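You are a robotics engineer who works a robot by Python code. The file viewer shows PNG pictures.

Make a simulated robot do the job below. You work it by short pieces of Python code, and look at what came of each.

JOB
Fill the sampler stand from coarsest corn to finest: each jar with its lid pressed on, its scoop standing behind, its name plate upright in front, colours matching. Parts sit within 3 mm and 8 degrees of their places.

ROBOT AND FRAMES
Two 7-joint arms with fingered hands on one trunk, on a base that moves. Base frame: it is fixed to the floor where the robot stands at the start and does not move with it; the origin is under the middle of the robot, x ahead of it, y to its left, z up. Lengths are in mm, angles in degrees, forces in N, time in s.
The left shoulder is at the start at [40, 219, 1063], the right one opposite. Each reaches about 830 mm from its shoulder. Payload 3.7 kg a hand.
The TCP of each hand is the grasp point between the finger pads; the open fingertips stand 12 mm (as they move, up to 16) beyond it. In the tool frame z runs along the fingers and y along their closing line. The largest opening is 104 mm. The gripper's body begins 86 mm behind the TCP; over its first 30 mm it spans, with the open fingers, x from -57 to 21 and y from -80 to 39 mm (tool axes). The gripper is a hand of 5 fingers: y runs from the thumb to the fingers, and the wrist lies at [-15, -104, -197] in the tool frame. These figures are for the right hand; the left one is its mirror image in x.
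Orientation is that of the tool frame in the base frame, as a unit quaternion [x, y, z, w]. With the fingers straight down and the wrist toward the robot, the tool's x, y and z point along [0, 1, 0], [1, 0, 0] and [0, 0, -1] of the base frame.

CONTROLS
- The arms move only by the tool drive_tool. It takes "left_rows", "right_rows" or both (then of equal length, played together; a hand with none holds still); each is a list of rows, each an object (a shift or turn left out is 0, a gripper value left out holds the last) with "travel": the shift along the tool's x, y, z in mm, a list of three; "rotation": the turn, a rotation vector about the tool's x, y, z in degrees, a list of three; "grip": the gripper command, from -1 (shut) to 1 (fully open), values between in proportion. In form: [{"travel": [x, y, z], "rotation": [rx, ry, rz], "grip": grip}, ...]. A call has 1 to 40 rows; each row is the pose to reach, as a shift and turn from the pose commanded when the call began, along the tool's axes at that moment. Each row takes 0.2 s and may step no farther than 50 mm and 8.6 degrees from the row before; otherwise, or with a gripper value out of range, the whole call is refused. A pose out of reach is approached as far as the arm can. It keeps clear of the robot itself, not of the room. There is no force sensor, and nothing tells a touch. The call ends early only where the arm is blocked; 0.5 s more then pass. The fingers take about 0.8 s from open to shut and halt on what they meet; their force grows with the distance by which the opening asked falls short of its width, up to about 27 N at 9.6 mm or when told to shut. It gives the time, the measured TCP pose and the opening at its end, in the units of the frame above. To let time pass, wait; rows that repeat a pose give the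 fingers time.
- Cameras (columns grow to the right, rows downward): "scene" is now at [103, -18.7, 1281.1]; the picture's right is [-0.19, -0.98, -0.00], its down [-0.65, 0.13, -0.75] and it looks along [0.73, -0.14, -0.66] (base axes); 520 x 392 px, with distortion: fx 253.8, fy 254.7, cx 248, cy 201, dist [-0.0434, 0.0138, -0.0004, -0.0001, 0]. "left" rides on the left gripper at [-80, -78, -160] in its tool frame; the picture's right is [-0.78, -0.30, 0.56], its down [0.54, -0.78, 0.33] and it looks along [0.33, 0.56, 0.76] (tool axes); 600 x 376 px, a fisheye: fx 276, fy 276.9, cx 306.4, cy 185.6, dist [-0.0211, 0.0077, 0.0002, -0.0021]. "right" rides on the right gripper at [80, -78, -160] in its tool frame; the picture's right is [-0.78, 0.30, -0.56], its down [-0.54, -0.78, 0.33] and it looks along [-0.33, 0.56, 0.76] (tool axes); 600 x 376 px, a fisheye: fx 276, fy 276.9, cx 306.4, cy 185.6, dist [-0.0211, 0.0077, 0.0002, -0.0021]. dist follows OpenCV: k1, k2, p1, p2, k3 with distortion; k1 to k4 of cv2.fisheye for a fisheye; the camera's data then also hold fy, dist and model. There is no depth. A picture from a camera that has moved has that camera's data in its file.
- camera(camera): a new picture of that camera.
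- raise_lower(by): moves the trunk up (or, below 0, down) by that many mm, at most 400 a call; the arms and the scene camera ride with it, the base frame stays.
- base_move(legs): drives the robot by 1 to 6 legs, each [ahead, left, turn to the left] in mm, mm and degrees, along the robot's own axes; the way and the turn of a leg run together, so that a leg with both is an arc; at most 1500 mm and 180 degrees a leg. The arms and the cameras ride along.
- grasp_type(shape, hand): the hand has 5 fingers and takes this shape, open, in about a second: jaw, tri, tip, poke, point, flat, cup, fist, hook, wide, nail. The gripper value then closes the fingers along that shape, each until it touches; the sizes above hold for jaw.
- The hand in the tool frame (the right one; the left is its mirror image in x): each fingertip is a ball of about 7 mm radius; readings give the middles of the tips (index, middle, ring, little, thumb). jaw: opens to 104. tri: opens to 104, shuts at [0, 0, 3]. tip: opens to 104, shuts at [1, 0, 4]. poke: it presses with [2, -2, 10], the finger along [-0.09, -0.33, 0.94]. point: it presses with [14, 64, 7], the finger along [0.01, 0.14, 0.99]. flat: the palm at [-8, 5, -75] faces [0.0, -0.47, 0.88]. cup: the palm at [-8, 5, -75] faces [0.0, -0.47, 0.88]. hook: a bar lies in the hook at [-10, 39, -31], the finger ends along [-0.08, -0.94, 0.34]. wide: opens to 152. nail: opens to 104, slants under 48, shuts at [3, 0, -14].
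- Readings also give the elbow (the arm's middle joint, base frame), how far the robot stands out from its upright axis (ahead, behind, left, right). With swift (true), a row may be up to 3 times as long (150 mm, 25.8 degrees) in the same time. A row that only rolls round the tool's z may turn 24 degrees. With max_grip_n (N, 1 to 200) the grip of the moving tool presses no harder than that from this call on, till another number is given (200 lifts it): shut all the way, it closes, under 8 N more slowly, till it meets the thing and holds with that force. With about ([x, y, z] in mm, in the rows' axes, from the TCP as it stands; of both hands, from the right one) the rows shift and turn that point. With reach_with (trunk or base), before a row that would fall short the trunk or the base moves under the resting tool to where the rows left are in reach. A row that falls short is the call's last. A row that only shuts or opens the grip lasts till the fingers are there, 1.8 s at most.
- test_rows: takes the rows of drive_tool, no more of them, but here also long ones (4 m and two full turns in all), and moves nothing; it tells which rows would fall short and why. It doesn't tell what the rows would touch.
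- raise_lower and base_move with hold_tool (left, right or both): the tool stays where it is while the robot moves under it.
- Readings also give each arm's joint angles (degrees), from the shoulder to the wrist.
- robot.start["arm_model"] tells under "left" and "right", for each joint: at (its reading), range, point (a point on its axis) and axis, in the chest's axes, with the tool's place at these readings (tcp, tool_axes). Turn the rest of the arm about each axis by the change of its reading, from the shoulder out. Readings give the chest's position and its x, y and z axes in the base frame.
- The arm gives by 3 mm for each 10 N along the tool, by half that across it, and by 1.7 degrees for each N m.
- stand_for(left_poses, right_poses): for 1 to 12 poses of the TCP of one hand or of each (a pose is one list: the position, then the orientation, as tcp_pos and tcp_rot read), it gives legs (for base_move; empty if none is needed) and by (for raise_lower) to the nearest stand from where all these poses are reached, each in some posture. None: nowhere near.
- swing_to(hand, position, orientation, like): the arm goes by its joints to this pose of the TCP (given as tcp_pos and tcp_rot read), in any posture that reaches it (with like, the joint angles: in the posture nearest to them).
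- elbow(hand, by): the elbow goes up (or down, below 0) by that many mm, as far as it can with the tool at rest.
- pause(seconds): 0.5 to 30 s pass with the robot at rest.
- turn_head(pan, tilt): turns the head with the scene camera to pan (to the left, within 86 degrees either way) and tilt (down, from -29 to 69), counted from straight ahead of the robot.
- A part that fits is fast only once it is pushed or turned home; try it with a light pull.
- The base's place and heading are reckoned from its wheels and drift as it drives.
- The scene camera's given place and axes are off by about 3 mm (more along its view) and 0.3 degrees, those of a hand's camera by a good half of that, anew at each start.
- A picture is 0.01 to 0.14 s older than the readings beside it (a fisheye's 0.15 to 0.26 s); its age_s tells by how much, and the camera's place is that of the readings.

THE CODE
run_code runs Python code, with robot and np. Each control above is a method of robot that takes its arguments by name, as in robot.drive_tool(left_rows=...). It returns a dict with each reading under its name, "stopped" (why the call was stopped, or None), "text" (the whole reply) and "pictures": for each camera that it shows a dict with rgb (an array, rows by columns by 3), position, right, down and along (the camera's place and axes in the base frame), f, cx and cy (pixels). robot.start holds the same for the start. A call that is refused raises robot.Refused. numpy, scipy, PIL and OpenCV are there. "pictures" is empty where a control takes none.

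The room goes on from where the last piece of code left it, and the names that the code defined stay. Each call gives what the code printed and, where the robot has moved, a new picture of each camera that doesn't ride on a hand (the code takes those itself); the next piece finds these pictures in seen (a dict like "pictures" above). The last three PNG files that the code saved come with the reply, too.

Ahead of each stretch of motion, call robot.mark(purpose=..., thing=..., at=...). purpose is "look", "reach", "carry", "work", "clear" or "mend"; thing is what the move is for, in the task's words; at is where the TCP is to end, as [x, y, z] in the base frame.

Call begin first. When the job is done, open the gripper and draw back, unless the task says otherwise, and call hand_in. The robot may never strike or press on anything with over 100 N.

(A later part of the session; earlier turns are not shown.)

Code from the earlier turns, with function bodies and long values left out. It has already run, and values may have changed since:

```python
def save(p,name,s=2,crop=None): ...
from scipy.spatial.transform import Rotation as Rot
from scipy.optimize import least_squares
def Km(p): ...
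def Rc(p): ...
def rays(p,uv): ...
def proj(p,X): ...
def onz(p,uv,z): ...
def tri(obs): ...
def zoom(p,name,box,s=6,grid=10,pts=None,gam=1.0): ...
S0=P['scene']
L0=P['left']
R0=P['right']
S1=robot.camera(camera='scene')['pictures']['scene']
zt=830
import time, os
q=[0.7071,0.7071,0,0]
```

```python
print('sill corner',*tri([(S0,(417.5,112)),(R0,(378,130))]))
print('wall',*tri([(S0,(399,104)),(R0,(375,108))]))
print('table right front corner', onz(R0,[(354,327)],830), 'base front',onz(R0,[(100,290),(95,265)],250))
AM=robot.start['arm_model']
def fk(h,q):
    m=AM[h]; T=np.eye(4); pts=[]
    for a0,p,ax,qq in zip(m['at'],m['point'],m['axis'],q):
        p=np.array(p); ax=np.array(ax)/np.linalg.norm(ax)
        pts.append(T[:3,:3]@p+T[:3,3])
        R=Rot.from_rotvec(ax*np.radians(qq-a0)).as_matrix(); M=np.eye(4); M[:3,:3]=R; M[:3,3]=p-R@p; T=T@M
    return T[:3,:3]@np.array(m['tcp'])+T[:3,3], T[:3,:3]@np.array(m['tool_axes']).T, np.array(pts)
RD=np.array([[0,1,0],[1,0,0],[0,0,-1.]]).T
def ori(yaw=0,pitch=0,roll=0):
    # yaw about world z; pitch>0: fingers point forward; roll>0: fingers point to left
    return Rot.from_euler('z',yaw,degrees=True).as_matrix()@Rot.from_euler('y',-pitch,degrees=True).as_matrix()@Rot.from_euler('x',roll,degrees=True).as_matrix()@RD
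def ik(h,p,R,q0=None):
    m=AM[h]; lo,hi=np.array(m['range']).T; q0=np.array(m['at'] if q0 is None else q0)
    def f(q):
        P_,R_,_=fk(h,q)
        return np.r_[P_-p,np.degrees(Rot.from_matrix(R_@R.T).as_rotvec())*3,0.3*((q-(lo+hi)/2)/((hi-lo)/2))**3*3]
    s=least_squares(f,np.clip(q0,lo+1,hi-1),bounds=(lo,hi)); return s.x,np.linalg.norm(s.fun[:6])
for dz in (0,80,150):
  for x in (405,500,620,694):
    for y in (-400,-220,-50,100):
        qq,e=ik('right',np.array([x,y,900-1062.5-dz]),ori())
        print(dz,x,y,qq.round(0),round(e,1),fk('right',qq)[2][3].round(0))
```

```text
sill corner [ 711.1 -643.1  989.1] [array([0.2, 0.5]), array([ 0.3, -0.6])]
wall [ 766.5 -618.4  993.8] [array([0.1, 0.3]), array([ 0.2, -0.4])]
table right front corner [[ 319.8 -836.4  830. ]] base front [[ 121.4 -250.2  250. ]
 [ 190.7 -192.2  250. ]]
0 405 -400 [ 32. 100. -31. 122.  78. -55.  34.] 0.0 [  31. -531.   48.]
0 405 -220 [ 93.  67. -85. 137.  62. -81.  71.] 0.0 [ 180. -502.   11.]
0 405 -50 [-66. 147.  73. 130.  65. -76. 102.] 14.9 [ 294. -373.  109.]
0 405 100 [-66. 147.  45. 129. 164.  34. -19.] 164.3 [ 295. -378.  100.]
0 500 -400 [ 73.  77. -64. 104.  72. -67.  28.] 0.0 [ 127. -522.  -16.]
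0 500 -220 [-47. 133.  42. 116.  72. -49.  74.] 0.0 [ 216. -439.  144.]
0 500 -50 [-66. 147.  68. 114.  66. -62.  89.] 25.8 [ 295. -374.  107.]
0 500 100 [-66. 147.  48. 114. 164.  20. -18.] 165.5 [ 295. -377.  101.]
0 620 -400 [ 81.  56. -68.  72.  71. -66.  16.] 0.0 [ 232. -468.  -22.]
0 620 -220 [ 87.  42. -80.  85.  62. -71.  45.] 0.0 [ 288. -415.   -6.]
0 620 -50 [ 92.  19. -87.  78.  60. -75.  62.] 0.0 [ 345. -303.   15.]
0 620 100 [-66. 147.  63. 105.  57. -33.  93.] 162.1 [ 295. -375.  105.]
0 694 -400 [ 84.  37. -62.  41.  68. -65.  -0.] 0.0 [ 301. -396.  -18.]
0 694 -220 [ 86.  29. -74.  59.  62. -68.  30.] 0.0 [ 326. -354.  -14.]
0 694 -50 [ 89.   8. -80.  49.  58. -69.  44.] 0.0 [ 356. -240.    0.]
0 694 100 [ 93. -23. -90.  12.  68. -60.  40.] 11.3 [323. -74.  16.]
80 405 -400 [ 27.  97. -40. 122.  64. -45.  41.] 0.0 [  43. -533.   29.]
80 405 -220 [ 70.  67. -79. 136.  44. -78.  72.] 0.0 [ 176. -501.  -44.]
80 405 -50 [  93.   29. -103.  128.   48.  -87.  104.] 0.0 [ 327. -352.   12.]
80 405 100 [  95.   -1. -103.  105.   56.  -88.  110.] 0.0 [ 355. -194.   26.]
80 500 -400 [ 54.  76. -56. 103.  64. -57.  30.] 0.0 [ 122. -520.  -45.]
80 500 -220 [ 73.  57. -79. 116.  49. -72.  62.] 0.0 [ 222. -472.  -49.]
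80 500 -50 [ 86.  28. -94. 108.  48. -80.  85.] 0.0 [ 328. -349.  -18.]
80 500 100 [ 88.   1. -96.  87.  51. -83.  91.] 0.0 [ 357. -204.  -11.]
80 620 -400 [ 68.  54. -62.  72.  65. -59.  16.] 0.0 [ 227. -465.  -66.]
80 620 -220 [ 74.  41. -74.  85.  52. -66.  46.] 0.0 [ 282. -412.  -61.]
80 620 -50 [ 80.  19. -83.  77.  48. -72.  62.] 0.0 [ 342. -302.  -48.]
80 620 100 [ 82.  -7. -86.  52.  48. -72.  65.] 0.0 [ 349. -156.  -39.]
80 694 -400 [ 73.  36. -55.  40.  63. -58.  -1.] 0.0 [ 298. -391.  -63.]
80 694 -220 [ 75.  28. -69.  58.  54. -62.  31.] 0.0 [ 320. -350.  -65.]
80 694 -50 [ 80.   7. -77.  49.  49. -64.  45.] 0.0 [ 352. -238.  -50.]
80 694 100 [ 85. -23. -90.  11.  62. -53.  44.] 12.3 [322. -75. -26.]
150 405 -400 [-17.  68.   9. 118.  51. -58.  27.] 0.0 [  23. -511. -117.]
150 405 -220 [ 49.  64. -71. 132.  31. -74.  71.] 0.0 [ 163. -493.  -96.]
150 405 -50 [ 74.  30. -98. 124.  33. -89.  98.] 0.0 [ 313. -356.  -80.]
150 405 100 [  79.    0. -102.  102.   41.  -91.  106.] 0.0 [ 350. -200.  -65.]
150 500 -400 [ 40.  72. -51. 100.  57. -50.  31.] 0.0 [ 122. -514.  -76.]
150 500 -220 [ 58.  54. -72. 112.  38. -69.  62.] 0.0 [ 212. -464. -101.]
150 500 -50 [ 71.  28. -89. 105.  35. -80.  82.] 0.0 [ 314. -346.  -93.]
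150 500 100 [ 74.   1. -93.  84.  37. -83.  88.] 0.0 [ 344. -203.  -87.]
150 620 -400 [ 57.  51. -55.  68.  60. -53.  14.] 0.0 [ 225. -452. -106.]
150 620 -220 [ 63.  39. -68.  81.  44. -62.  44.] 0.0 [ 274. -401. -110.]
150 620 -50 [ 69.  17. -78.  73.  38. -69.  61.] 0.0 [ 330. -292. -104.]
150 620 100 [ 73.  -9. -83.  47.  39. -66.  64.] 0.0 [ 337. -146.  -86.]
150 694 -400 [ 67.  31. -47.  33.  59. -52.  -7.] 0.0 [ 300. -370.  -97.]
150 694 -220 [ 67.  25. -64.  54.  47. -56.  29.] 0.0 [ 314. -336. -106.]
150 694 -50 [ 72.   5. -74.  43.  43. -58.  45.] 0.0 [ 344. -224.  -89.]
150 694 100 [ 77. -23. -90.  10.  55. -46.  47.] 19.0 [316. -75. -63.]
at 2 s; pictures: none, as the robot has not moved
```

```python
robot.mark(purpose='look',thing='tray with the jars, lids, scoops and name plates')
r=robot.turn_head(pan=-48,tilt=42)
S2=robot.camera(camera='scene')['pictures']['scene']
save(S2,'a.png',2.5)
zoom(S2,'b.png',(130,110,350,250),6)
```

```text
at 4 s; pictures: scene, a.png, b.png
```

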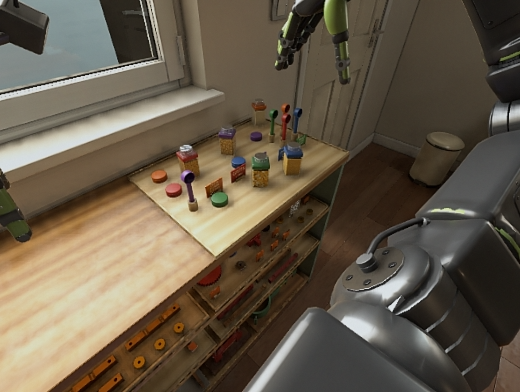

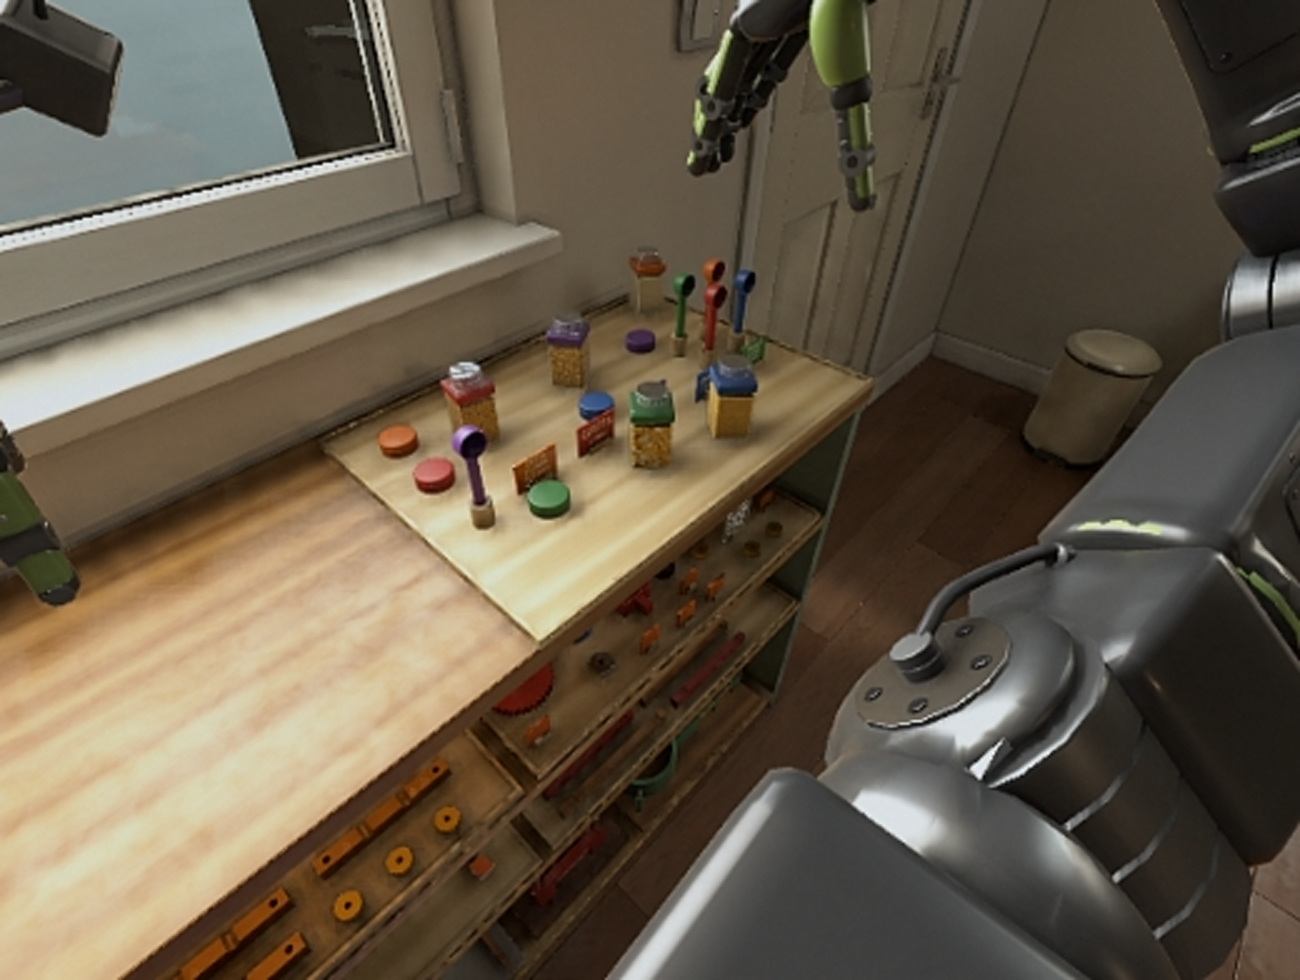

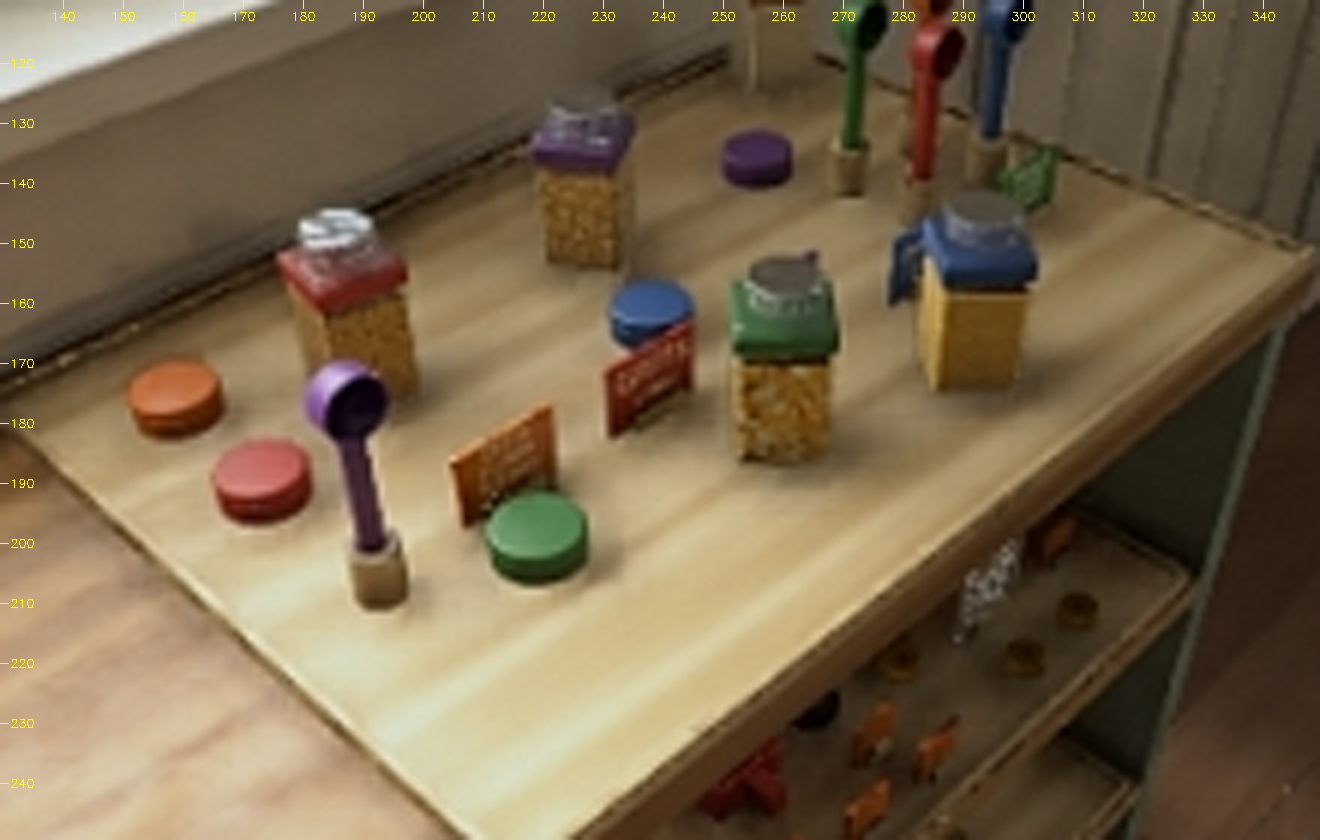

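```python
robot.mark(purpose='reach',thing='name plates on the tray')
r=robot.base_move(legs=[[5,-490,-1.6]]); print(r['text'])
r=robot.turn_head(pan=-6,tilt=48)
S3=robot.camera(camera='scene')['pictures']['scene']
L3=robot.camera(camera='left')['pictures']['left']
R3=robot.camera(camera='right')['pictures']['right']
zoom(S3,'a.png',(120,90,440,290),4.5)
save(L3,'b.png',2); save(R3,'c.png',2)
```

```text
clock: 7.2
left_tcp_pos: [425.6, -508.8, 1081.9]
left_tcp_rot: [0.714, 0.7, 0.0, -0.001]
left_gripper_width: 103.7
left_shape: jaw
left_fingertips: [[-5.3, 57.9, 3.7], [11.1, 57.7, 3.9], [28.8, 59.6, -0.3], [43.0, 56.9, -19.4], [0.4, -58.9, 1.3]]
left_joint angles: [111.0, 11.5, -70.6, 99.9, 76.6, -108.1, 83.7]
left_elbow: [339.4, -211.0, 1179.6]
right_tcp_pos: [290.3, -934.3, 1159.6]
right_tcp_rot: [0.715, 0.699, 0.0, -0.001]
right_gripper_width: 103.5
right_shape: jaw
right_fingertips: [[5.6, 57.7, 2.7], [-11.3, 59.3, 3.5], [-28.4, 59.3, -0.1], [-42.7, 57.2, -18.6], [-1.1, -58.9, 1.2]]
right_joint angles: [37.8, 105.9, 12.2, 101.2, 108.4, -99.2, 14.3]
right_elbow: [-11.7, -988.3, 1150.0]
trunk travel left (down, up): [-300.0, 171.0]
robot x, y, heading: [3.5, -470.5, -1.3]
stands out: [501.0, 399.0, 321.0, 593.0]
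chest position: [1.5, -471.6, 1061.9]
chest axes: [[0.9997, -0.0226, -0.0006], [0.0226, 0.9997, 0.0026], [0.0005, -0.0026, 1.0]]
head pan, tilt: [-47.9, 42.0]
at 9 s; pictures: scene, a.png, b.png, c.png
```

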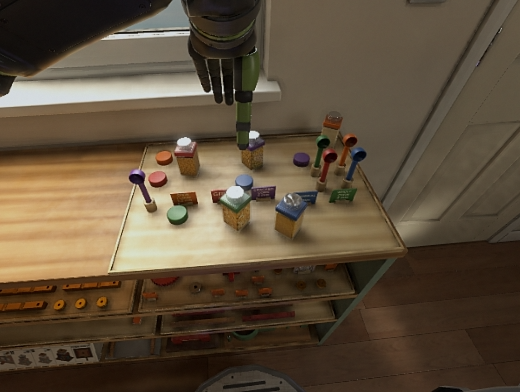

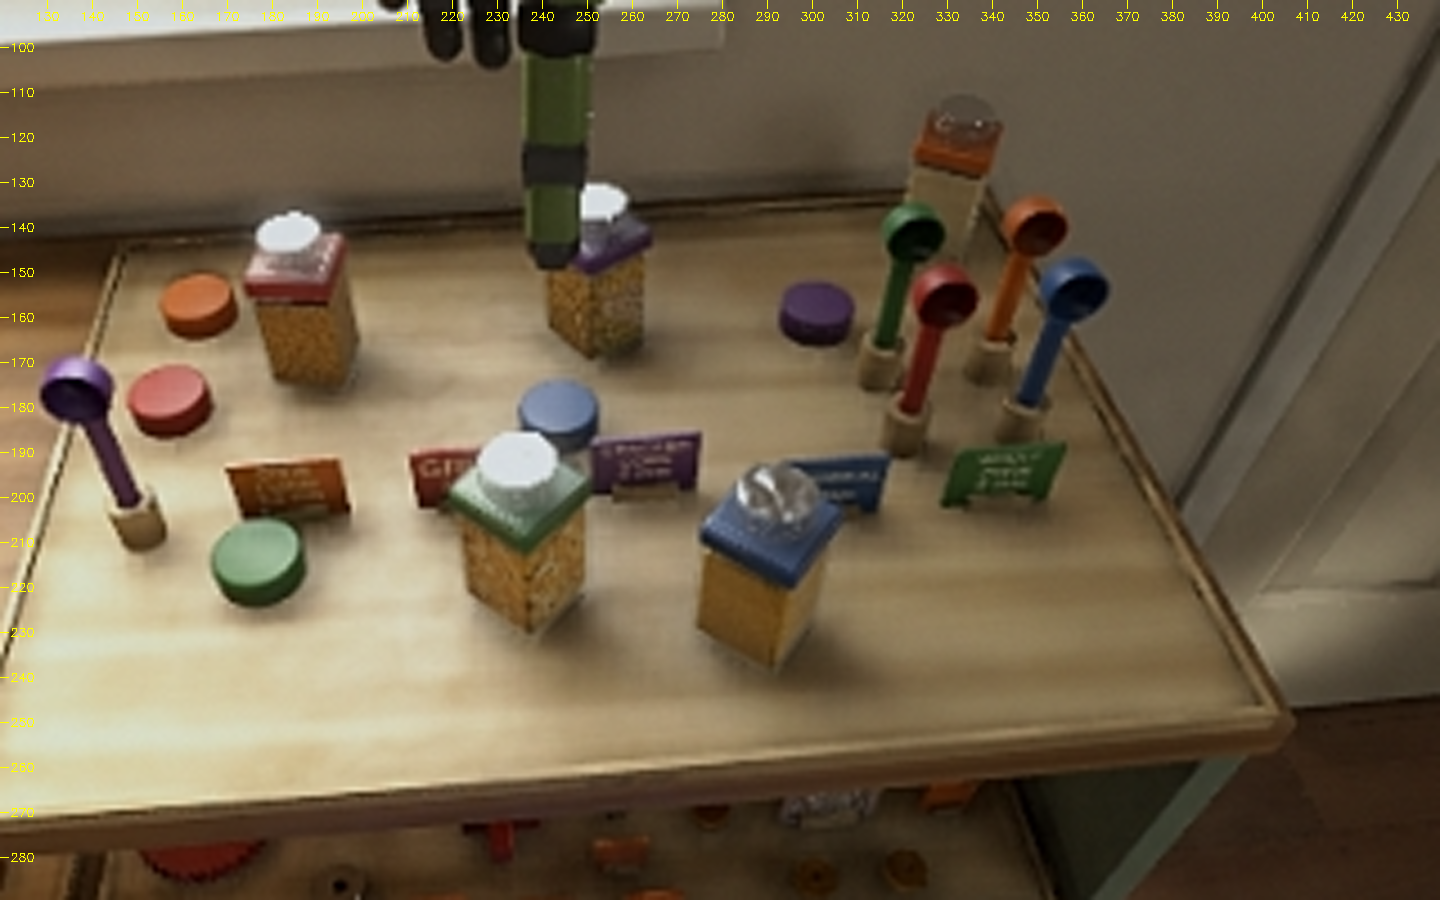

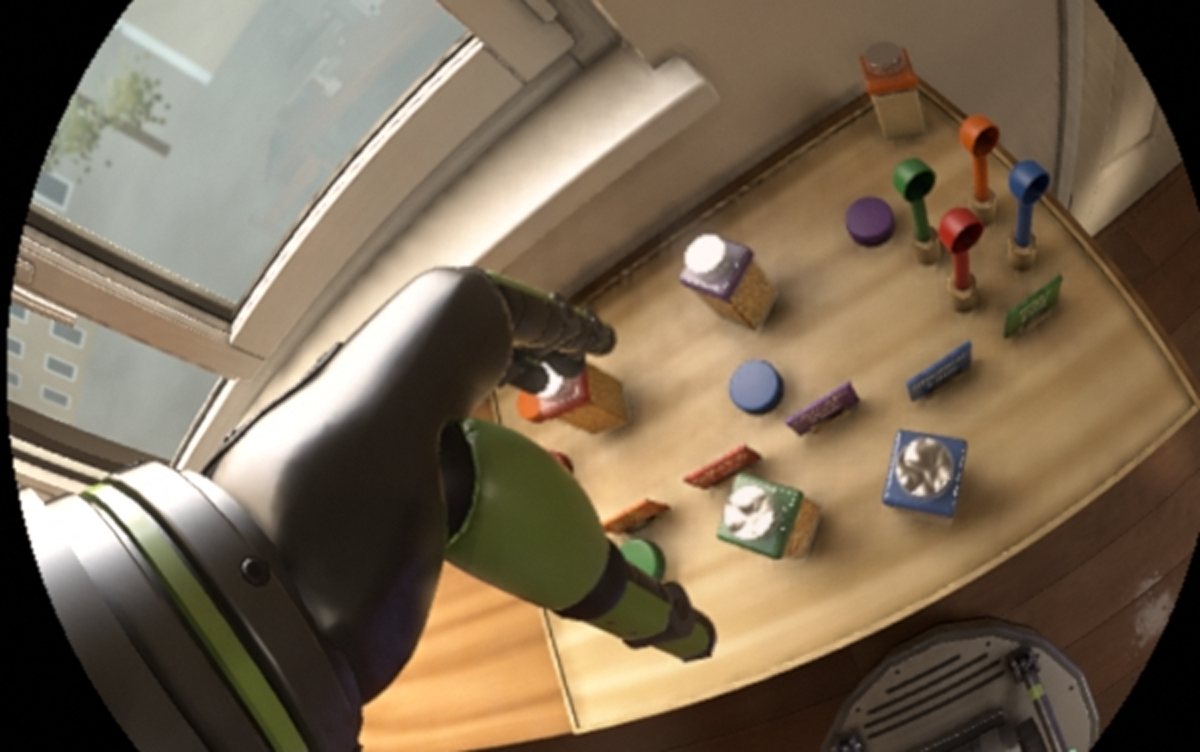

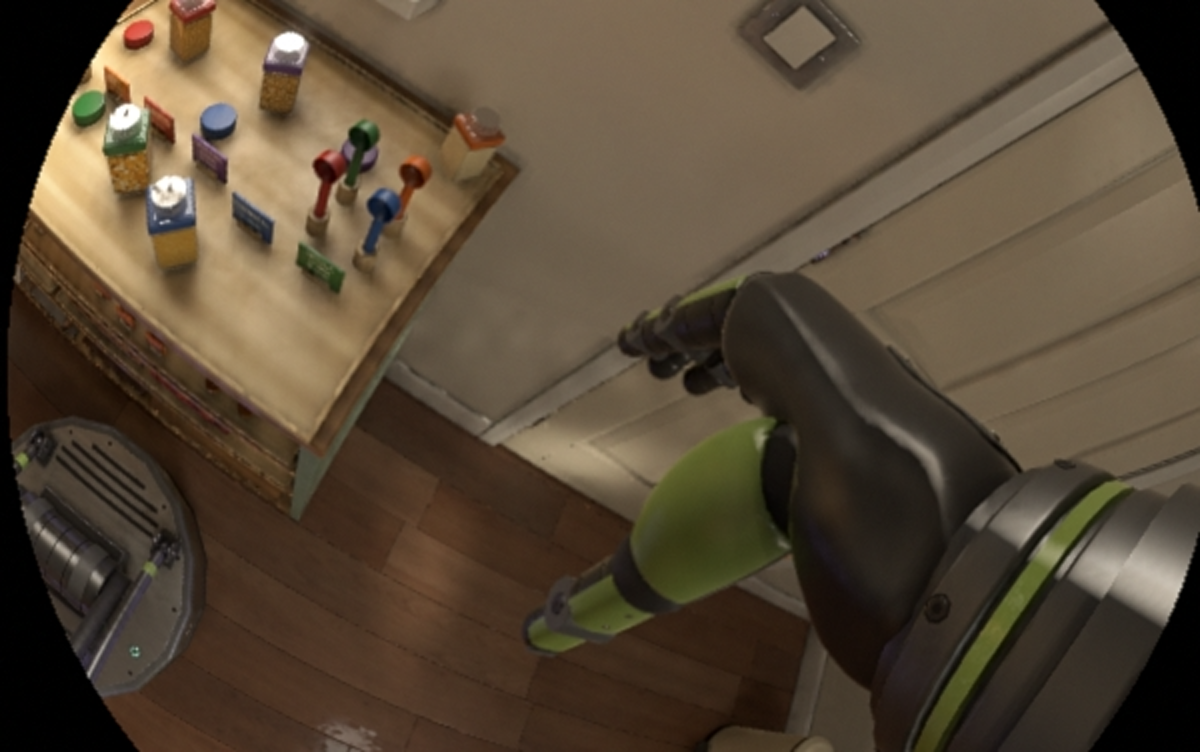

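```python
robot.mark(purpose='reach',thing='orange name plate')
r=robot.grasp_type(shape='tri',hand='left'); print(r['left_fingertips'],r['left_gripper_width'])
L4=robot.camera(camera='left')['pictures']['left']
zoom(L4,'a.png',(330,170,500,290),8)
zoom(L4,'b.png',(400,10,560,180),7)
zoom(L4,'c.png',(150,100,400,376),4)
```

```text
[[-7.8, 58.4, 2.8], [8.5, 58.1, 3.3], [23.9, -7.1, -52.2], [36.8, -8.1, -55.6], [0.4, -58.9, 1.3]] 102.4
at 10 s; pictures: scene, a.png, b.png, c.png
```

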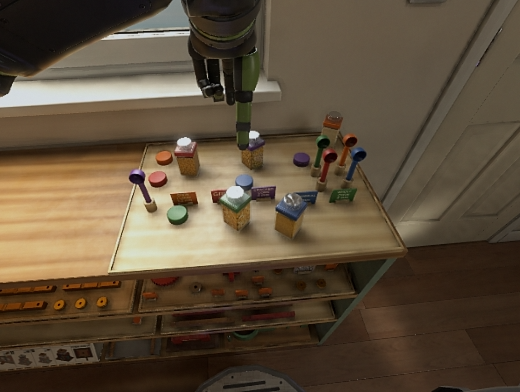

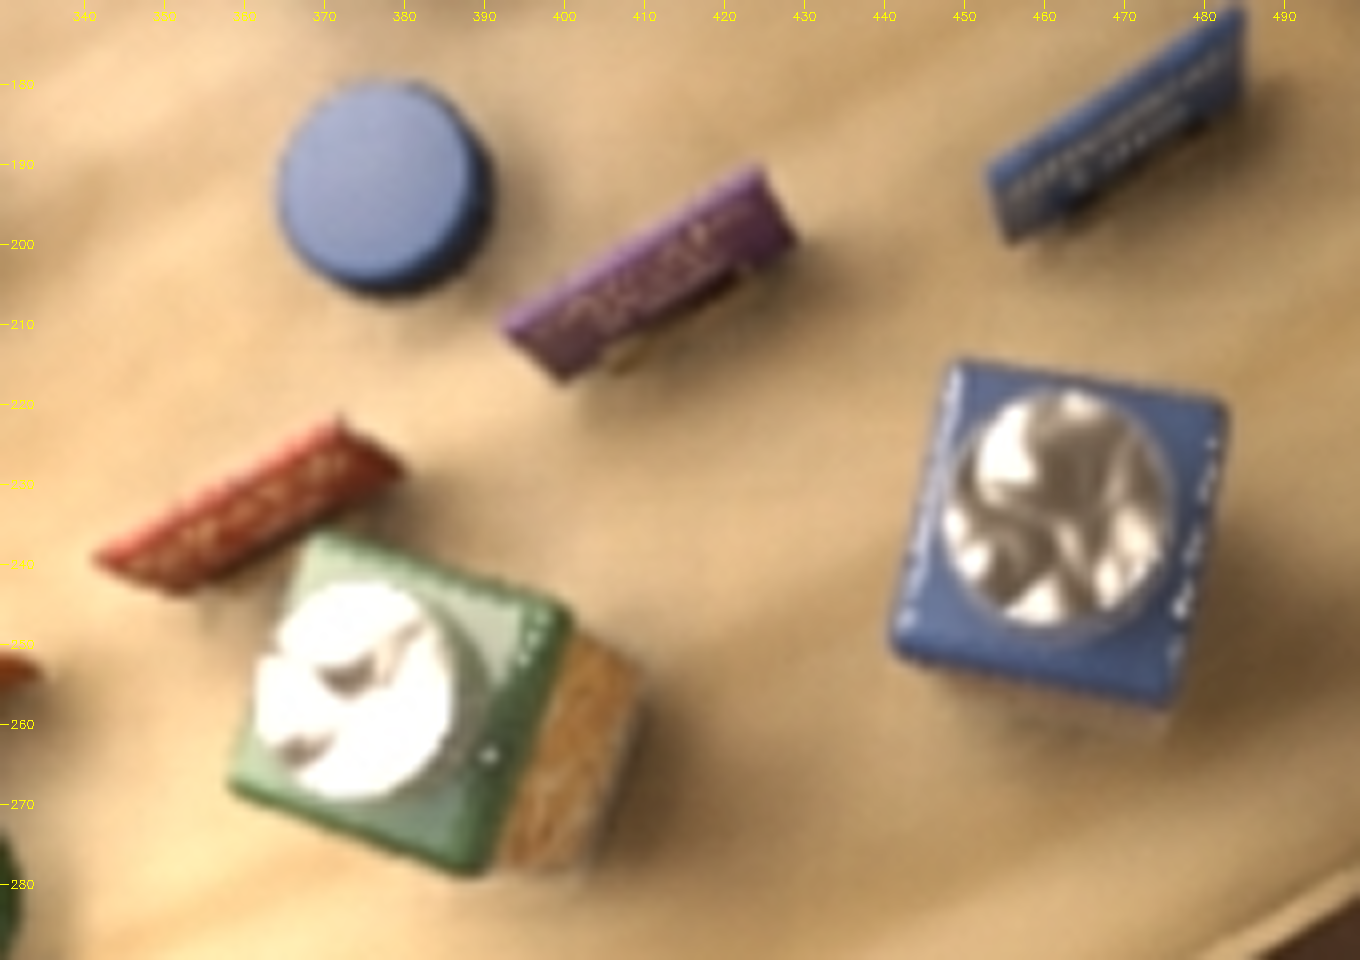

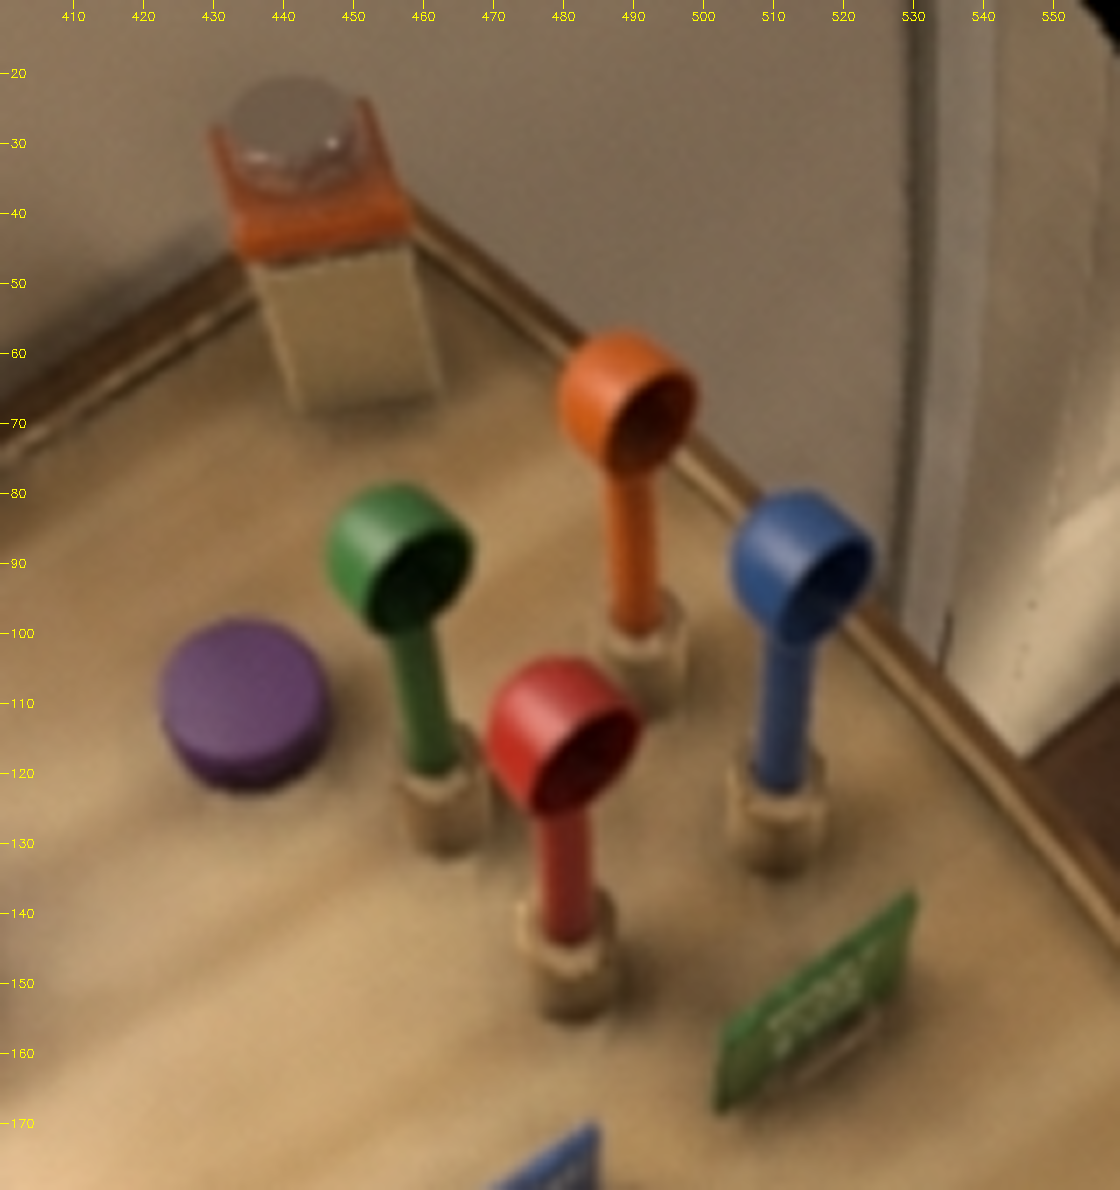

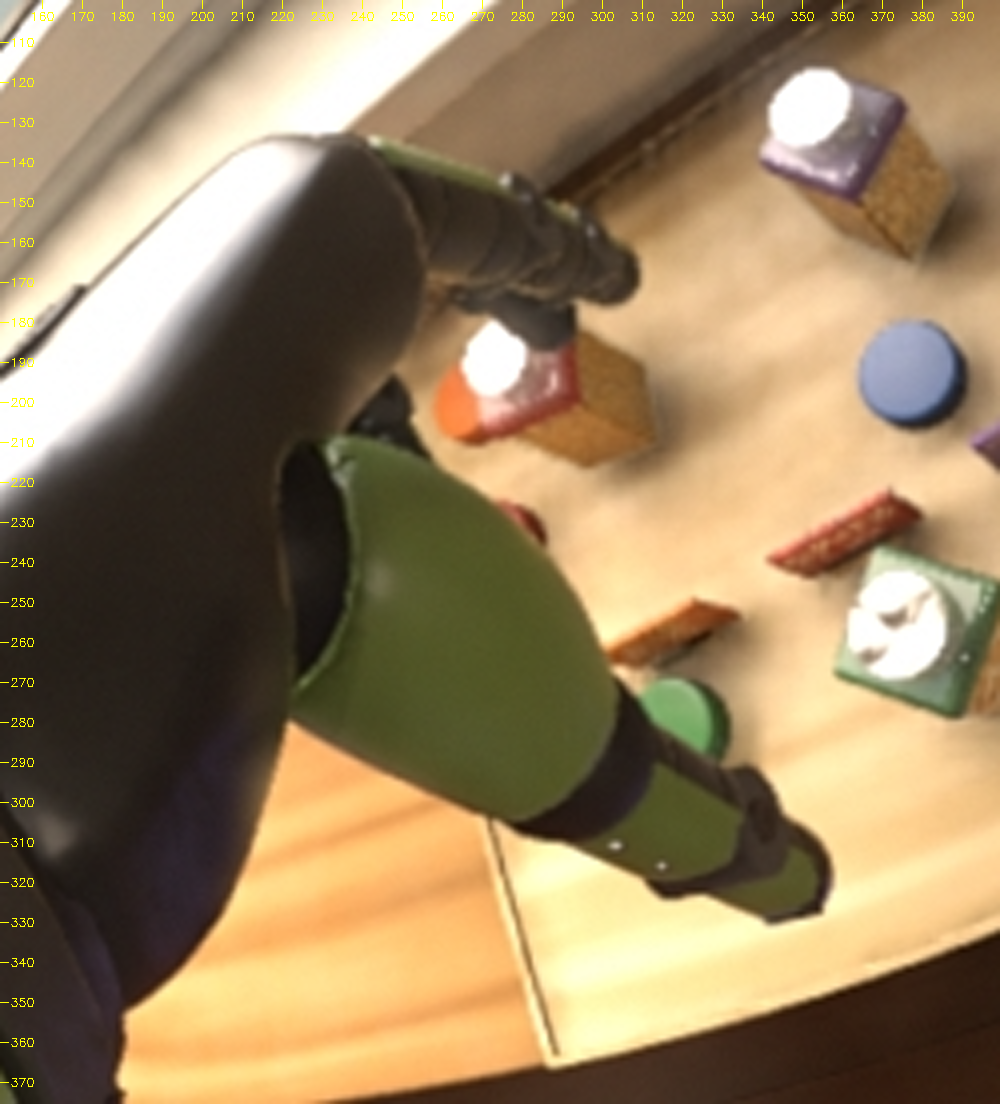

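```python
src=r'''
import numpy as np, cv2
from scipy.ndimage import map_coordinates, gaussian_filter
from scipy.optimize import least_squares
from scipy.spatial.transform import Rotation as Rot
from PIL import Image
def Rz(a): return Rot.from_euler('z',a,degrees=True).as_matrix()
def Rv(v): return Rot.from_rotvec(np.radians(np.array(v,float))).as_matrix()
def seg(a,b,n,lo=.1,hi=.9):
    a=np.array(a,float);b=np.array(b,float);t=np.linspace(lo,hi,n)[:,None]
    return a+(b-a)*t, np.tile((b-a)/np.linalg.norm(b-a),(n,1))
def arc(c,r,a0,a1,n,u=(1,0,0),v=(0,1,0)):
    t=np.radians(np.linspace(a0,a1,n))[:,None];u=np.array(u,float);v=np.array(v,float)
    return np.array(c,float)+r*(np.cos(t)*u+np.sin(t)*v), -np.sin(t)*u+np.cos(t)*v
def cat(L): return np.vstack([l[0] for l in L]),np.vstack([l[1] for l in L])
def xf(E,R,t): return E[0]@R.T+t, E[1]@R.T
def boxedges(lo,hi,c,step=3,sil=True,skip=()):
    """edges of a box seen from c (box frame); sil: only the outline"""
    lo=np.array(lo,float);hi=np.array(hi,float);B=[lo,hi];L=[]
    vis=lambda ax,s:(c[ax]>hi[ax]) if s else (c[ax]<lo[ax])
    for ax in range(3):
        j,k=[i for i in range(3) if i!=ax]
        for sj in (0,1):
            for sk in (0,1):
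                nv=int(vis(j,sj))+int(vis(k,sk))
                if (nv==1 or (nv==2 and not sil)) and (ax,sj,sk) not in skip: L.append((ax,j,k,sj,sk))
    return L
def boxpts(lo,hi,L,ns):
    B=[np.array(lo,float),np.array(hi,float)];out=[]
    for ax,j,k,sj,sk in L:
        if ns[ax]==0: continue
        a=np.zeros(3);a[j]=B[sj][j];a[k]=B[sk][k];b=a.copy();a[ax]=B[0][ax];b[ax]=B[1][ax]
        out.append(seg(a,b,ns[ax]))
    return cat(out)
def imf(p):
    if '_f' not in p: p['_f']=gaussian_filter(np.asarray(p['rgb'],float),(.5,.5,0))
    return p['_f']
def search(p,uv,n,rng,feat=None):
    im=imf(p); s=np.arange(-rng-.75,rng+.76,.25); t=np.c_[-n[:,1],n[:,0]]
    V=0
    for o in (-.7,0,.7):
        q=uv[:,None,:]+s[None,:,None]*n[:,None,:]+o*t[:,None,:]
        V=V+np.stack([map_coordinates(im[:,:,c],[q[...,1],q[...,0]],order=3 if rng<2.1 else 1,mode='nearest',prefilter=False) for c in range(3)],-1)/3
    G=(V[:,4:]-V[:,:-4]); G=np.linalg.norm(G,axis=2); s=s[2:-2]
    pk=(G[:,1:-1]>=G[:,2:])&(G[:,1:-1]>G[:,:-2])
    sc=G[:,1:-1]*pk*np.exp(-.5*(s[1:-1]/rng)**2)
    i=sc.argmax(1)+1; a=np.arange(len(uv)); g0,g1,g2=G[a,i-1],G[a,i],G[a,i+1]
    d=s[i]+.25*np.clip(.5*(g0-g2)/(g0-2*g1+g2-1e-9),-1,1)
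    ok=(sc.max(1)>0)&(uv[:,0]>2)&(uv[:,1]>2)&(uv[:,0]<im.shape[1]-3)&(uv[:,1]<im.shape[0]-3)
    w=np.clip((g1-3)/10,0,1)*ok
    if 'mask' in p:
        w=w*(1-p['mask'][np.clip(uv[:,1].round().astype(int),0,im.shape[0]-1),np.clip(uv[:,0].round().astype(int),0,im.shape[1]-1)])
    return d,w
'''
open('/workdir/vis.py','w').write(src); exec(src)
def efit(model,x0,pics,sig,rngs=(4,3,2,1.5,1.5),prior=None,verbose=True):
    """model(x,pic,xref)->(pts,tangents) in the frame of the pictures. sig: prior sigma (0 = fixed)"""
    x=np.array(x0,float); sig=np.array(sig,float); fr=sig>0; pr=np.array(x0 if prior is None else prior,float)
    for rng in rngs:
        D=[]; xr=x.copy()
        for p in pics:
            X,T=model(x,p,xr); uv=proj(p,X); t=proj(p,X+.2*T)-uv; t/=np.linalg.norm(t,axis=1,keepdims=True)+1e-12
            n=np.c_[t[:,1],-t[:,0]]; d,w=search(p,uv,n,rng); D.append((uv+n*d[:,None],n,w))
        def res(y,raw=False):
            z=x.copy(); z[fr]=y
            R_=[((proj(p,model(z,p,xr)[0])-q)*n).sum(1) for p,(q,n,w) in zip(pics,D)]
            if raw: return R_
            c=max(rng/4,.4)
            e=np.concatenate([np.sign(r_)*c*np.sqrt(np.log1p((r_/c)**2))*w for r_,(q,n,w) in zip(R_,D)])/.7
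            return np.r_[e,(y-pr[fr])/sig[fr]]
        s=least_squares(res,x[fr],method='lm',max_nfev=200); x[fr]=s.x
    R_=res(s.x,True); sd=np.zeros(len(x)); sd[fr]=np.sqrt(np.diag(np.linalg.inv(s.jac.T@s.jac)))
    if verbose: print(' fit',np.round(x,1),'sd',np.round(sd[fr],1),'med',[round(float(np.median(np.abs(r_[d[2]>.3]))),2) if (d[2]>.3).any() else None for r_,d in zip(R_,D)],'inl',['%d/%d'%(((np.abs(r_)<.6)&(d[2]>.3)).sum(),len(r_)) for r_,d in zip(R_,D)])
    efit.D=D
    return x
def tile(p,uv,size=400,pad=8,gam=1.0,extra=None):
    ins=uv[(uv[:,0]>0)&(uv[:,1]>0)&(uv[:,0]<p['rgb'].shape[1])&(uv[:,1]<p['rgb'].shape[0])]
    if len(ins)==0: return np.zeros((size,size,3),np.uint8)
    c=(ins.min(0)+ins.max(0))/2; h=(ins.max(0)-ins.min(0)).max()/2+pad; s=size/(2*h)
    M=np.array([[s,0,size/2-s*c[0]],[0,s,size/2-s*c[1]]])
    im=cv2.warpAffine(np.asarray(p['rgb']).astype(np.uint8),M,(size,size),flags=cv2.INTER_CUBIC)
    if gam!=1: im=(255*(im/255.)**gam).astype(np.uint8)
    for u in uv:
        cv2.circle(im,tuple(int(v*8) for v in M@np.r_[u,1]),10,(0,255,255),-1,cv2.LINE_AA,3)
    if extra is not None:
        for u in extra: cv2.circle(im,tuple(int(v*8) for v in M@np.r_[u,1]),14,(255,0,255),-1,cv2.LINE_AA,3)
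    cv2.putText(im,'%.1fx'%s,(3,12),0,.4,(255,255,0),1)
    return im
def sheet(T,name,cols=3):
    T=list(T)
    while len(T)%min(cols,len(T)): T.append(np.zeros_like(T[0]))
    Image.fromarray(np.vstack([np.hstack(T[i:i+cols]) for i in range(0,len(T),cols)])).save(name)
def show(model,x,pics,name=None,size=400,**k):
    T=[tile(p,proj(p,model(x,p,x)[0]),size,**k) for p in pics]
    if name: sheet(T,name)
    return T
# plate: x,y,ztop, rx,ry,rz, width,height,thick ; plate frame: x thickness, y width, z up, origin at top centre
def m_plate(x,p,xr):
    def g(x): return Rz(x[5])@Rv([x[3],x[4],0]),x[:3],[-x[8]/2,-x[6]/2,-x[7]],[x[8]/2,x[6]/2,0]
    R,t,lo,hi=g(xr); L=boxedges(lo,hi,R.T@(p['position']-t),skip=[(1,0,0),(1,1,0)])
    R,t,lo,hi=g(x); E=boxpts(lo,hi,L,(0,16,9))
    s=-1 if (R.T@(p['position']-t))[0]<0 else 1
    E=cat([E,seg([lo[0],lo[1],lo[2]],[lo[0],lo[1]+11,lo[2]],3,.2,.8),seg([lo[0],hi[1],lo[2]],[lo[0],hi[1]-11,lo[2]],3,.2,.8)])
    return xf(E,R,t)
# lid: x,y,ztop,rx,ry,r,h
def cyl_sil(r,z0,z1,c,n=20,top=True,bottom=True,side=3,inner=False):
    a=np.degrees(np.arctan2(c[1],c[0])); d=np.hypot(c[0],c[1]); b=np.degrees(np.arccos(min(r/d,1))); L=[]
    if top: L.append(arc([0,0,z1],r,a+b,a+360-b,n))
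    if inner: L.append(arc([0,0,z1],r,a-b+10,a+b-10,n))
    if bottom: L.append(arc([0,0,z0],r,a-b,a+b,n))
    if side:
        for s in (-1,1):
            u=np.radians(a+s*b); L.append(seg([r*np.cos(u),r*np.sin(u),z0],[r*np.cos(u),r*np.sin(u),z1],side,.2,.8))
    return cat(L)
def m_lid(x,p,xr):
    R=Rv([x[3],x[4],0]); c=R.T@(p['position']-x[:3])
    return xf(cyl_sil(x[5],-x[6],0,c),R,x[:3])
cur=[S3,L4,R3]
PL={}
T=[]
for n,a,b in [('purple',(262.5,186),(408,200.5)),('blue',(303,191),(468.5,180.5)),('green',(345.5,188.3),(516.5,146)),('red',(223,189.3),(356.5,230))]:
    X,_=tri([(S3,a),(L4,b)]); print(n,X,_)
    PL[n]=efit(m_plate,np.r_[X,0,0,-2,54,32,3],cur,[5,5,5,0,3,5,3,5,1]); T+=show(m_plate,PL[n],cur,size=300)
sheet(T,'a.png',6)
```

```text
purple [ 492.4 -565.   877.4] [array([0.8, 0.3]), array([-1.2,  0.2])]
 fit [ 489.1 -566.8  877.4    0.    -1.6   -1.3   53.7   36.8    2.4] sd [0.7 0.3 1.  1.9 0.8 0.6 2.1 0.9] med [0.39, 0.1, 0.14] inl ['22/40', '37/40', '16/40']
blue [ 465.8 -651.   877.8] [array([1.4, 0.2]), array([-2. ,  0.6])]
 fit [ 462.9 -653.4  877.5    0.     0.4   -2.7   53.2   36.7    3.5] sd [0.6 0.5 0.9 1.7 0.8 0.9 2.4 0.8] med [0.33, 0.15, 0.2] inl ['28/40', '38/40', '21/40']
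green [ 461.5 -742.5  879.3] [array([-0.1,  0. ]), array([ 0.1, -0. ])]
 fit [ 462.2 -746.   870.9    0.    -1.2   -2.7   54.4   35.2    3. ] sd [0.5 0.3 1.2 1.5 0.6 0.8 2.  0.7] med [1.23, 0.11, 0.11] inl ['12/40', '31/40', '35/40']
red [ 499.1 -476.9  871.9] [array([0.4, 0.2]), array([-0.7,  0. ])]
 fit [ 497.7 -475.4  872.4    0.    -2.7   -1.7   54.5   27.6    2.4] sd [0.8 0.5 1.3 2.  1.  0.9 1.9 0.8] med [0.09, 0.43, 0.68] inl ['26/40', '21/40', '19/40']
at 10 s; pictures: a.png
```

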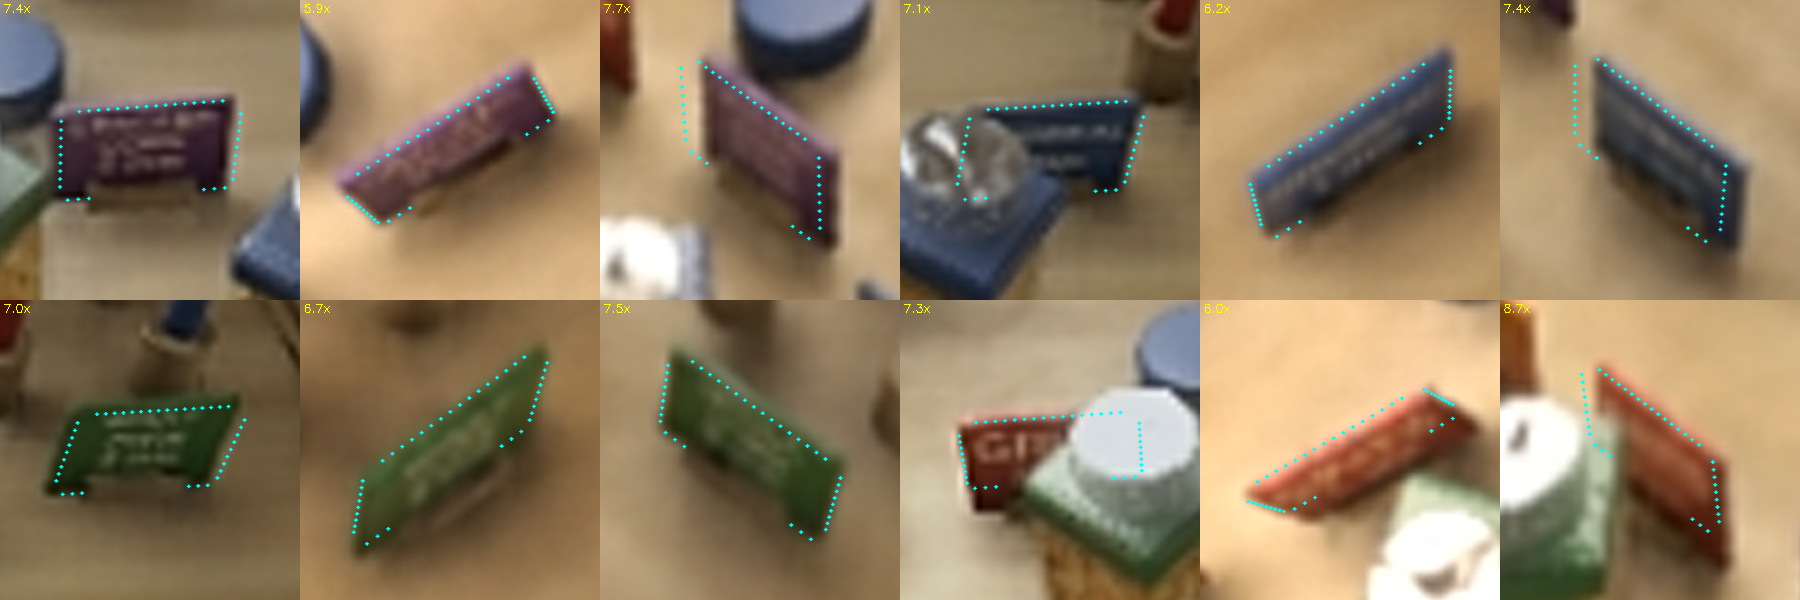

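```python
np.set_printoptions(precision=2,suppress=True,linewidth=170)
for c in ['left','right']:
  for i in range(3):
    r=robot.camera(camera=c); p=r['pictures'][c]
    if i==0: print(r['text'][:1500] if c=='left' else '', list(r.keys()))
    if c+'_tcp_pos' in r:
        R=Rot.from_quat(r[c+'_tcp_rot']).as_matrix(); t=np.array(r[c+'_tcp_pos'])
        print(c,t,r[c+'_tcp_rot'],R.T@(p['position']-t),(R.T@Rc(p)).T.round(4).tolist())
    else: print(p['position'],p['along'])
    print(np.abs(p['rgb'].astype(float)-(L4 if c=='left' else R3)['rgb']).mean())
for c,p in (('left',L0),('right',R0)):
    R=Rot.from_quat(robot.start[c+'_tcp_rot']).as_matrix(); t=np.array(robot.start[c+'_tcp_pos'])
    print(c,R.T@(p['position']-t),(R.T@Rc(p)).T.round(4).tolist())
print(robot.start['text'])
```

```text
taken ['stopped', 'text', 'taken', 'pictures']
[ 345.8 -587.  1243.7] [ 0.56  0.32 -0.76]
2.9485106382978725
[ 345.8 -587.  1243.7] [ 0.56  0.32 -0.76]
13.581576536643025
[ 345.8 -587.  1243.7] [ 0.56  0.32 -0.76]
7.025638297872341
 ['stopped', 'text', 'taken', 'pictures']
[ 214.2 -853.  1321.1] [ 0.55 -0.35 -0.76]
1.4205570330969268
[ 214.2 -853.  1321.1] [ 0.55 -0.35 -0.76]
2.4182683215130023
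[ 214.2 -853.  1321.1] [ 0.55 -0.35 -0.76]
5.679083924349881
left [ -81.41  -78.86 -162.17] [[-0.7747, -0.2983, 0.5575], [0.5374, -0.7751, 0.3322], [0.3331, 0.557, 0.7608]]
right [  78.55  -77.9  -158.38] [[-0.7755, 0.2959, -0.5576], [-0.5349, -0.7772, 0.3315], [-0.3353, 0.5554, 0.761]]
clock: 0.0
left_tcp_pos: [424.8, -28.7, 1081.2]
left_tcp_rot: [0.706, 0.708, -0.001, 0.0]
left_gripper_width: 103.7
left_shape: jaw
left_fingertips: [[-5.3, 57.9, 3.7], [11.1, 57.7, 3.9], [28.8, 59.6, -0.3], [43.0, 56.9, -19.4], [0.4, -58.9, 1.3]]
left_joint angles: [110.9, 11.5, -70.6, 100.0, 76.6, -108.0, 83.7]
left_elbow: [331.6, 262.4, 1178.6]
right_tcp_pos: [299.6, -457.6, 1161.6]
right_tcp_rot: [0.707, 0.707, 0.001, -0.001]
right_gripper_width: 103.5
right_shape: jaw
right_fingertips: [[5.6, 57.7, 2.7], [-11.3, 59.3, 3.5], [-28.4, 59.3, -0.1], [-42.7, 57.2, -18.6], [-1.1, -58.9, 1.2]]
right_joint angles: [37.6, 106.1, 12.3, 101.2, 108.5, -99.1, 14.3]
right_elbow: [-1.7, -521.1, 1146.1]
trunk travel left (down, up): [-300.0, 171.0]
robot x, y, heading: [-2.8, 0.9, -0.2]
stands out: [501.0, 399.0, 322.0, 592.0]
chest position: [-0.4, -1.4, 1062.5]
chest axes: [[1.0, 0.0, -0.0005], [0.0, 1.0, 0.0021], [0.0005, -0.0021, 1.0]]
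head pan, tilt: [-11.0, 41.6]
at 10 s; pictures: none, as the robot has not moved
```

```python
ST={}; CMD={}; GR={'left':1.0,'right':1.0}; PICS=[]; STAND=[1]
def upd(r,reset=False):
    for k,v in r.items():
        if k not in('pictures',): ST[k]=v
    if r.get('stopped'): print('STOPPED:',r['stopped']); reset=True
    if reset:
        for h in('left','right'): CMD[h]=meas(h)
    return r
def meas(h): return np.array(ST[h+'_tcp_pos'],float),Rot.from_quat(ST[h+'_tcp_rot']).as_matrix()
def gw(w): return float(np.clip(2*w/104-1,-1,1))
def ypr(R):
    M=R@RD.T; a=Rot.from_matrix(M).as_euler('ZYX',degrees=True); return np.array([a[0],-a[1],a[2]])
def status(hs=('left','right')):
    for h in hs:
        p,R=meas(h); print(h,'tcp',p.round(1),'ypr',ypr(R).round(1),'err',(p-CMD[h][0]).round(1),np.degrees(Rot.from_matrix(R@CMD[h][1].T).as_rotvec()).round(1),'w',ST[h+'_gripper_width'],'q',np.round(ST[h+'_joint angles']).astype(int).tolist(),'t',ST['clock'])
def snap(c,n=3):
    ps=[robot.camera(camera=c)['pictures'][c] for i in range(n)]
    p=dict(ps[-1]); p['rgb']=np.mean([q['rgb'].astype(float) for q in ps[(1 if n>2 else 0):]],0); p['cam']=c; p['stand']=STAND[0]
    p['tcp']={h:meas(h) for h in('left','right')}; p['tips']={h:np.array(ST[h+'_fingertips']) for h in('left','right')}
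    p['raw']=(np.array(p['position']),Rc(p)); p['id']=len(PICS); PICS.append(p); return p
def plan(h,wps,step=42,rstep=7.5,rad=35,end=None):
    """smooth path through waypoints [(pos,R or None)], returns function of s in 0..1 and the row count"""
    P_=[CMD[h][0]];R_=[CMD[h][1]]
    for w in wps:
        P_.append(np.array(w[0],float)); R_.append(R_[-1] if w[1] is None else w[1])
    L=[max(np.linalg.norm(P_[i+1]-P_[i])/step,np.degrees((Rot.from_matrix(R_[i+1]@R_[i].T)).magnitude())/rstep,1e-3) for i in range(len(wps))]
    S=np.r_[0,np.cumsum(L)]
    def lin(s):
        s=min(max(s,0),S[-1]); i=min(np.searchsorted(S,s,'right')-1,len(L)-1); t=(s-S[i])/L[i]
        return P_[i]+(P_[i+1]-P_[i])*t, Rot.from_rotvec(Rot.from_matrix(R_[i+1]@R_[i].T).as_rotvec()*t).as_matrix()@R_[i]
    def f(u):
        s=u*S[-1]; p,R=lin(s); d=min(rad/step,s,S[-1]-s)
        if d>0 and len(L)>1: p=np.mean([lin(s+o)[0] for o in np.linspace(-d,d,9)],0)
        return p,R
    return f,S[-1]
def ease(T):
    """fractions for a path of T full steps: gentle start and end"""
    if T<=1.0: return np.array([1.0]) if T<.5 else np.array([.6,1.0])
    n=int(np.ceil(T+1.1)); v=np.ones(n); v[0]=.55; v[-1]=.35
    return np.cumsum(v)/v.sum()
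def rows_of(h,poses,grips):
    p0,R0=CMD[h]; out=[]
    for (p,R),g in zip(poses,grips):
        d={'travel':[float(v) for v in R0.T@(p-p0)],'rotation':[float(v) for v in np.degrees(Rot.from_matrix(R0.T@R).as_rotvec())]}
        if g is not None: d['grip']=float(g)
        out.append(d)
    return out
def run(P_,G_={},test=False,quiet=False,**kw):
    a={h+'_rows':rows_of(h,P_[h],G_.get(h,[None]*len(P_[h]))) for h in P_}
    if test: return robot.test_rows(**a)
    r=robot.drive_tool(**a,**kw)
    for h in P_:
        CMD[h]=P_[h][-1]
        for g in G_.get(h,[]):
            if g is not None: GR[h]=g
    upd(r)
    if not quiet: status(list(P_))
    return r
def go(left=None,right=None,gl=None,gr=None,step=42,rad=35,test=False,gat=0.0,**kw):
    F={h:plan(h,w,step=step,rad=rad) for h,w in(('left',left),('right',right)) if w}
    U=ease(max(v[1] for v in F.values())); P_={h:[F[h][0](u) for u in U] for h in F}; G_={}
    for h,g in(('left',gl),('right',gr)):
        if g is not None and h in F: G_[h]=[g if u>=gat else None for u in U]
    return run(P_,G_,test=test,**kw)
def goh(h,w,g=None,**kw): return go(**{h:w,'g'+h[0]:g},**kw)
for p,c,s in ((S0,'scene',0),(S1,'scene',0),(S2,'scene',0),(L0,'left',0),(R0,'right',0),(S3,'scene',1),(L4,'left',1),(R3,'right',1)):
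    p['cam']=c;p['stand']=s;p['raw']=(np.array(p['position']),Rc(p));p['id']=len(PICS);PICS.append(p)
robot.mark(purpose='reach',thing='orange and green name plates',at=[455,-745,1000])
upd(robot.grasp_type(shape='tri',hand='right'))
upd(robot.raise_lower(by=80,hold_tool='both'),True); status()
print(go(left=[([492,-398,1000],ori(-1.5))],right=[([452,-745,1005],ori(-2.5))],test=True)['text'])
```

```text
left tcp [ 426.6 -507.9 1081.5] ypr [-1.3 -0.2  0.2] err [0. 0. 0.] [0. 0. 0.] w 102.4 q [103, 13, -77, 109, 70, -104, 90] t 15.7
right tcp [ 290.6 -932.9 1160.3] ypr [-1.3 -0.   0. ] err [0. 0. 0.] [0. 0. 0.] w 102.4 q [74, 107, -32, 114, 105, -89, 15] t 15.7
every row is in reach
left fingertips at the last pose, as now bent (base frame): [[548.0, -407.0, 999.0], [549.0, -390.0, 998.0], [484.0, -372.0, 1057.0], [483.0, -360.0, 1063.0], [430.0, -396.0, 1000.0]]
right fingertips at the last pose, as now bent (base frame): [[509.0, -739.0, 1004.0], [510.0, -756.0, 1003.0], [442.0, -769.0, 1062.0], [441.0, -780.0, 1069.0], [391.0, -741.0, 1005.0]]
at 16 s; pictures: scene
```

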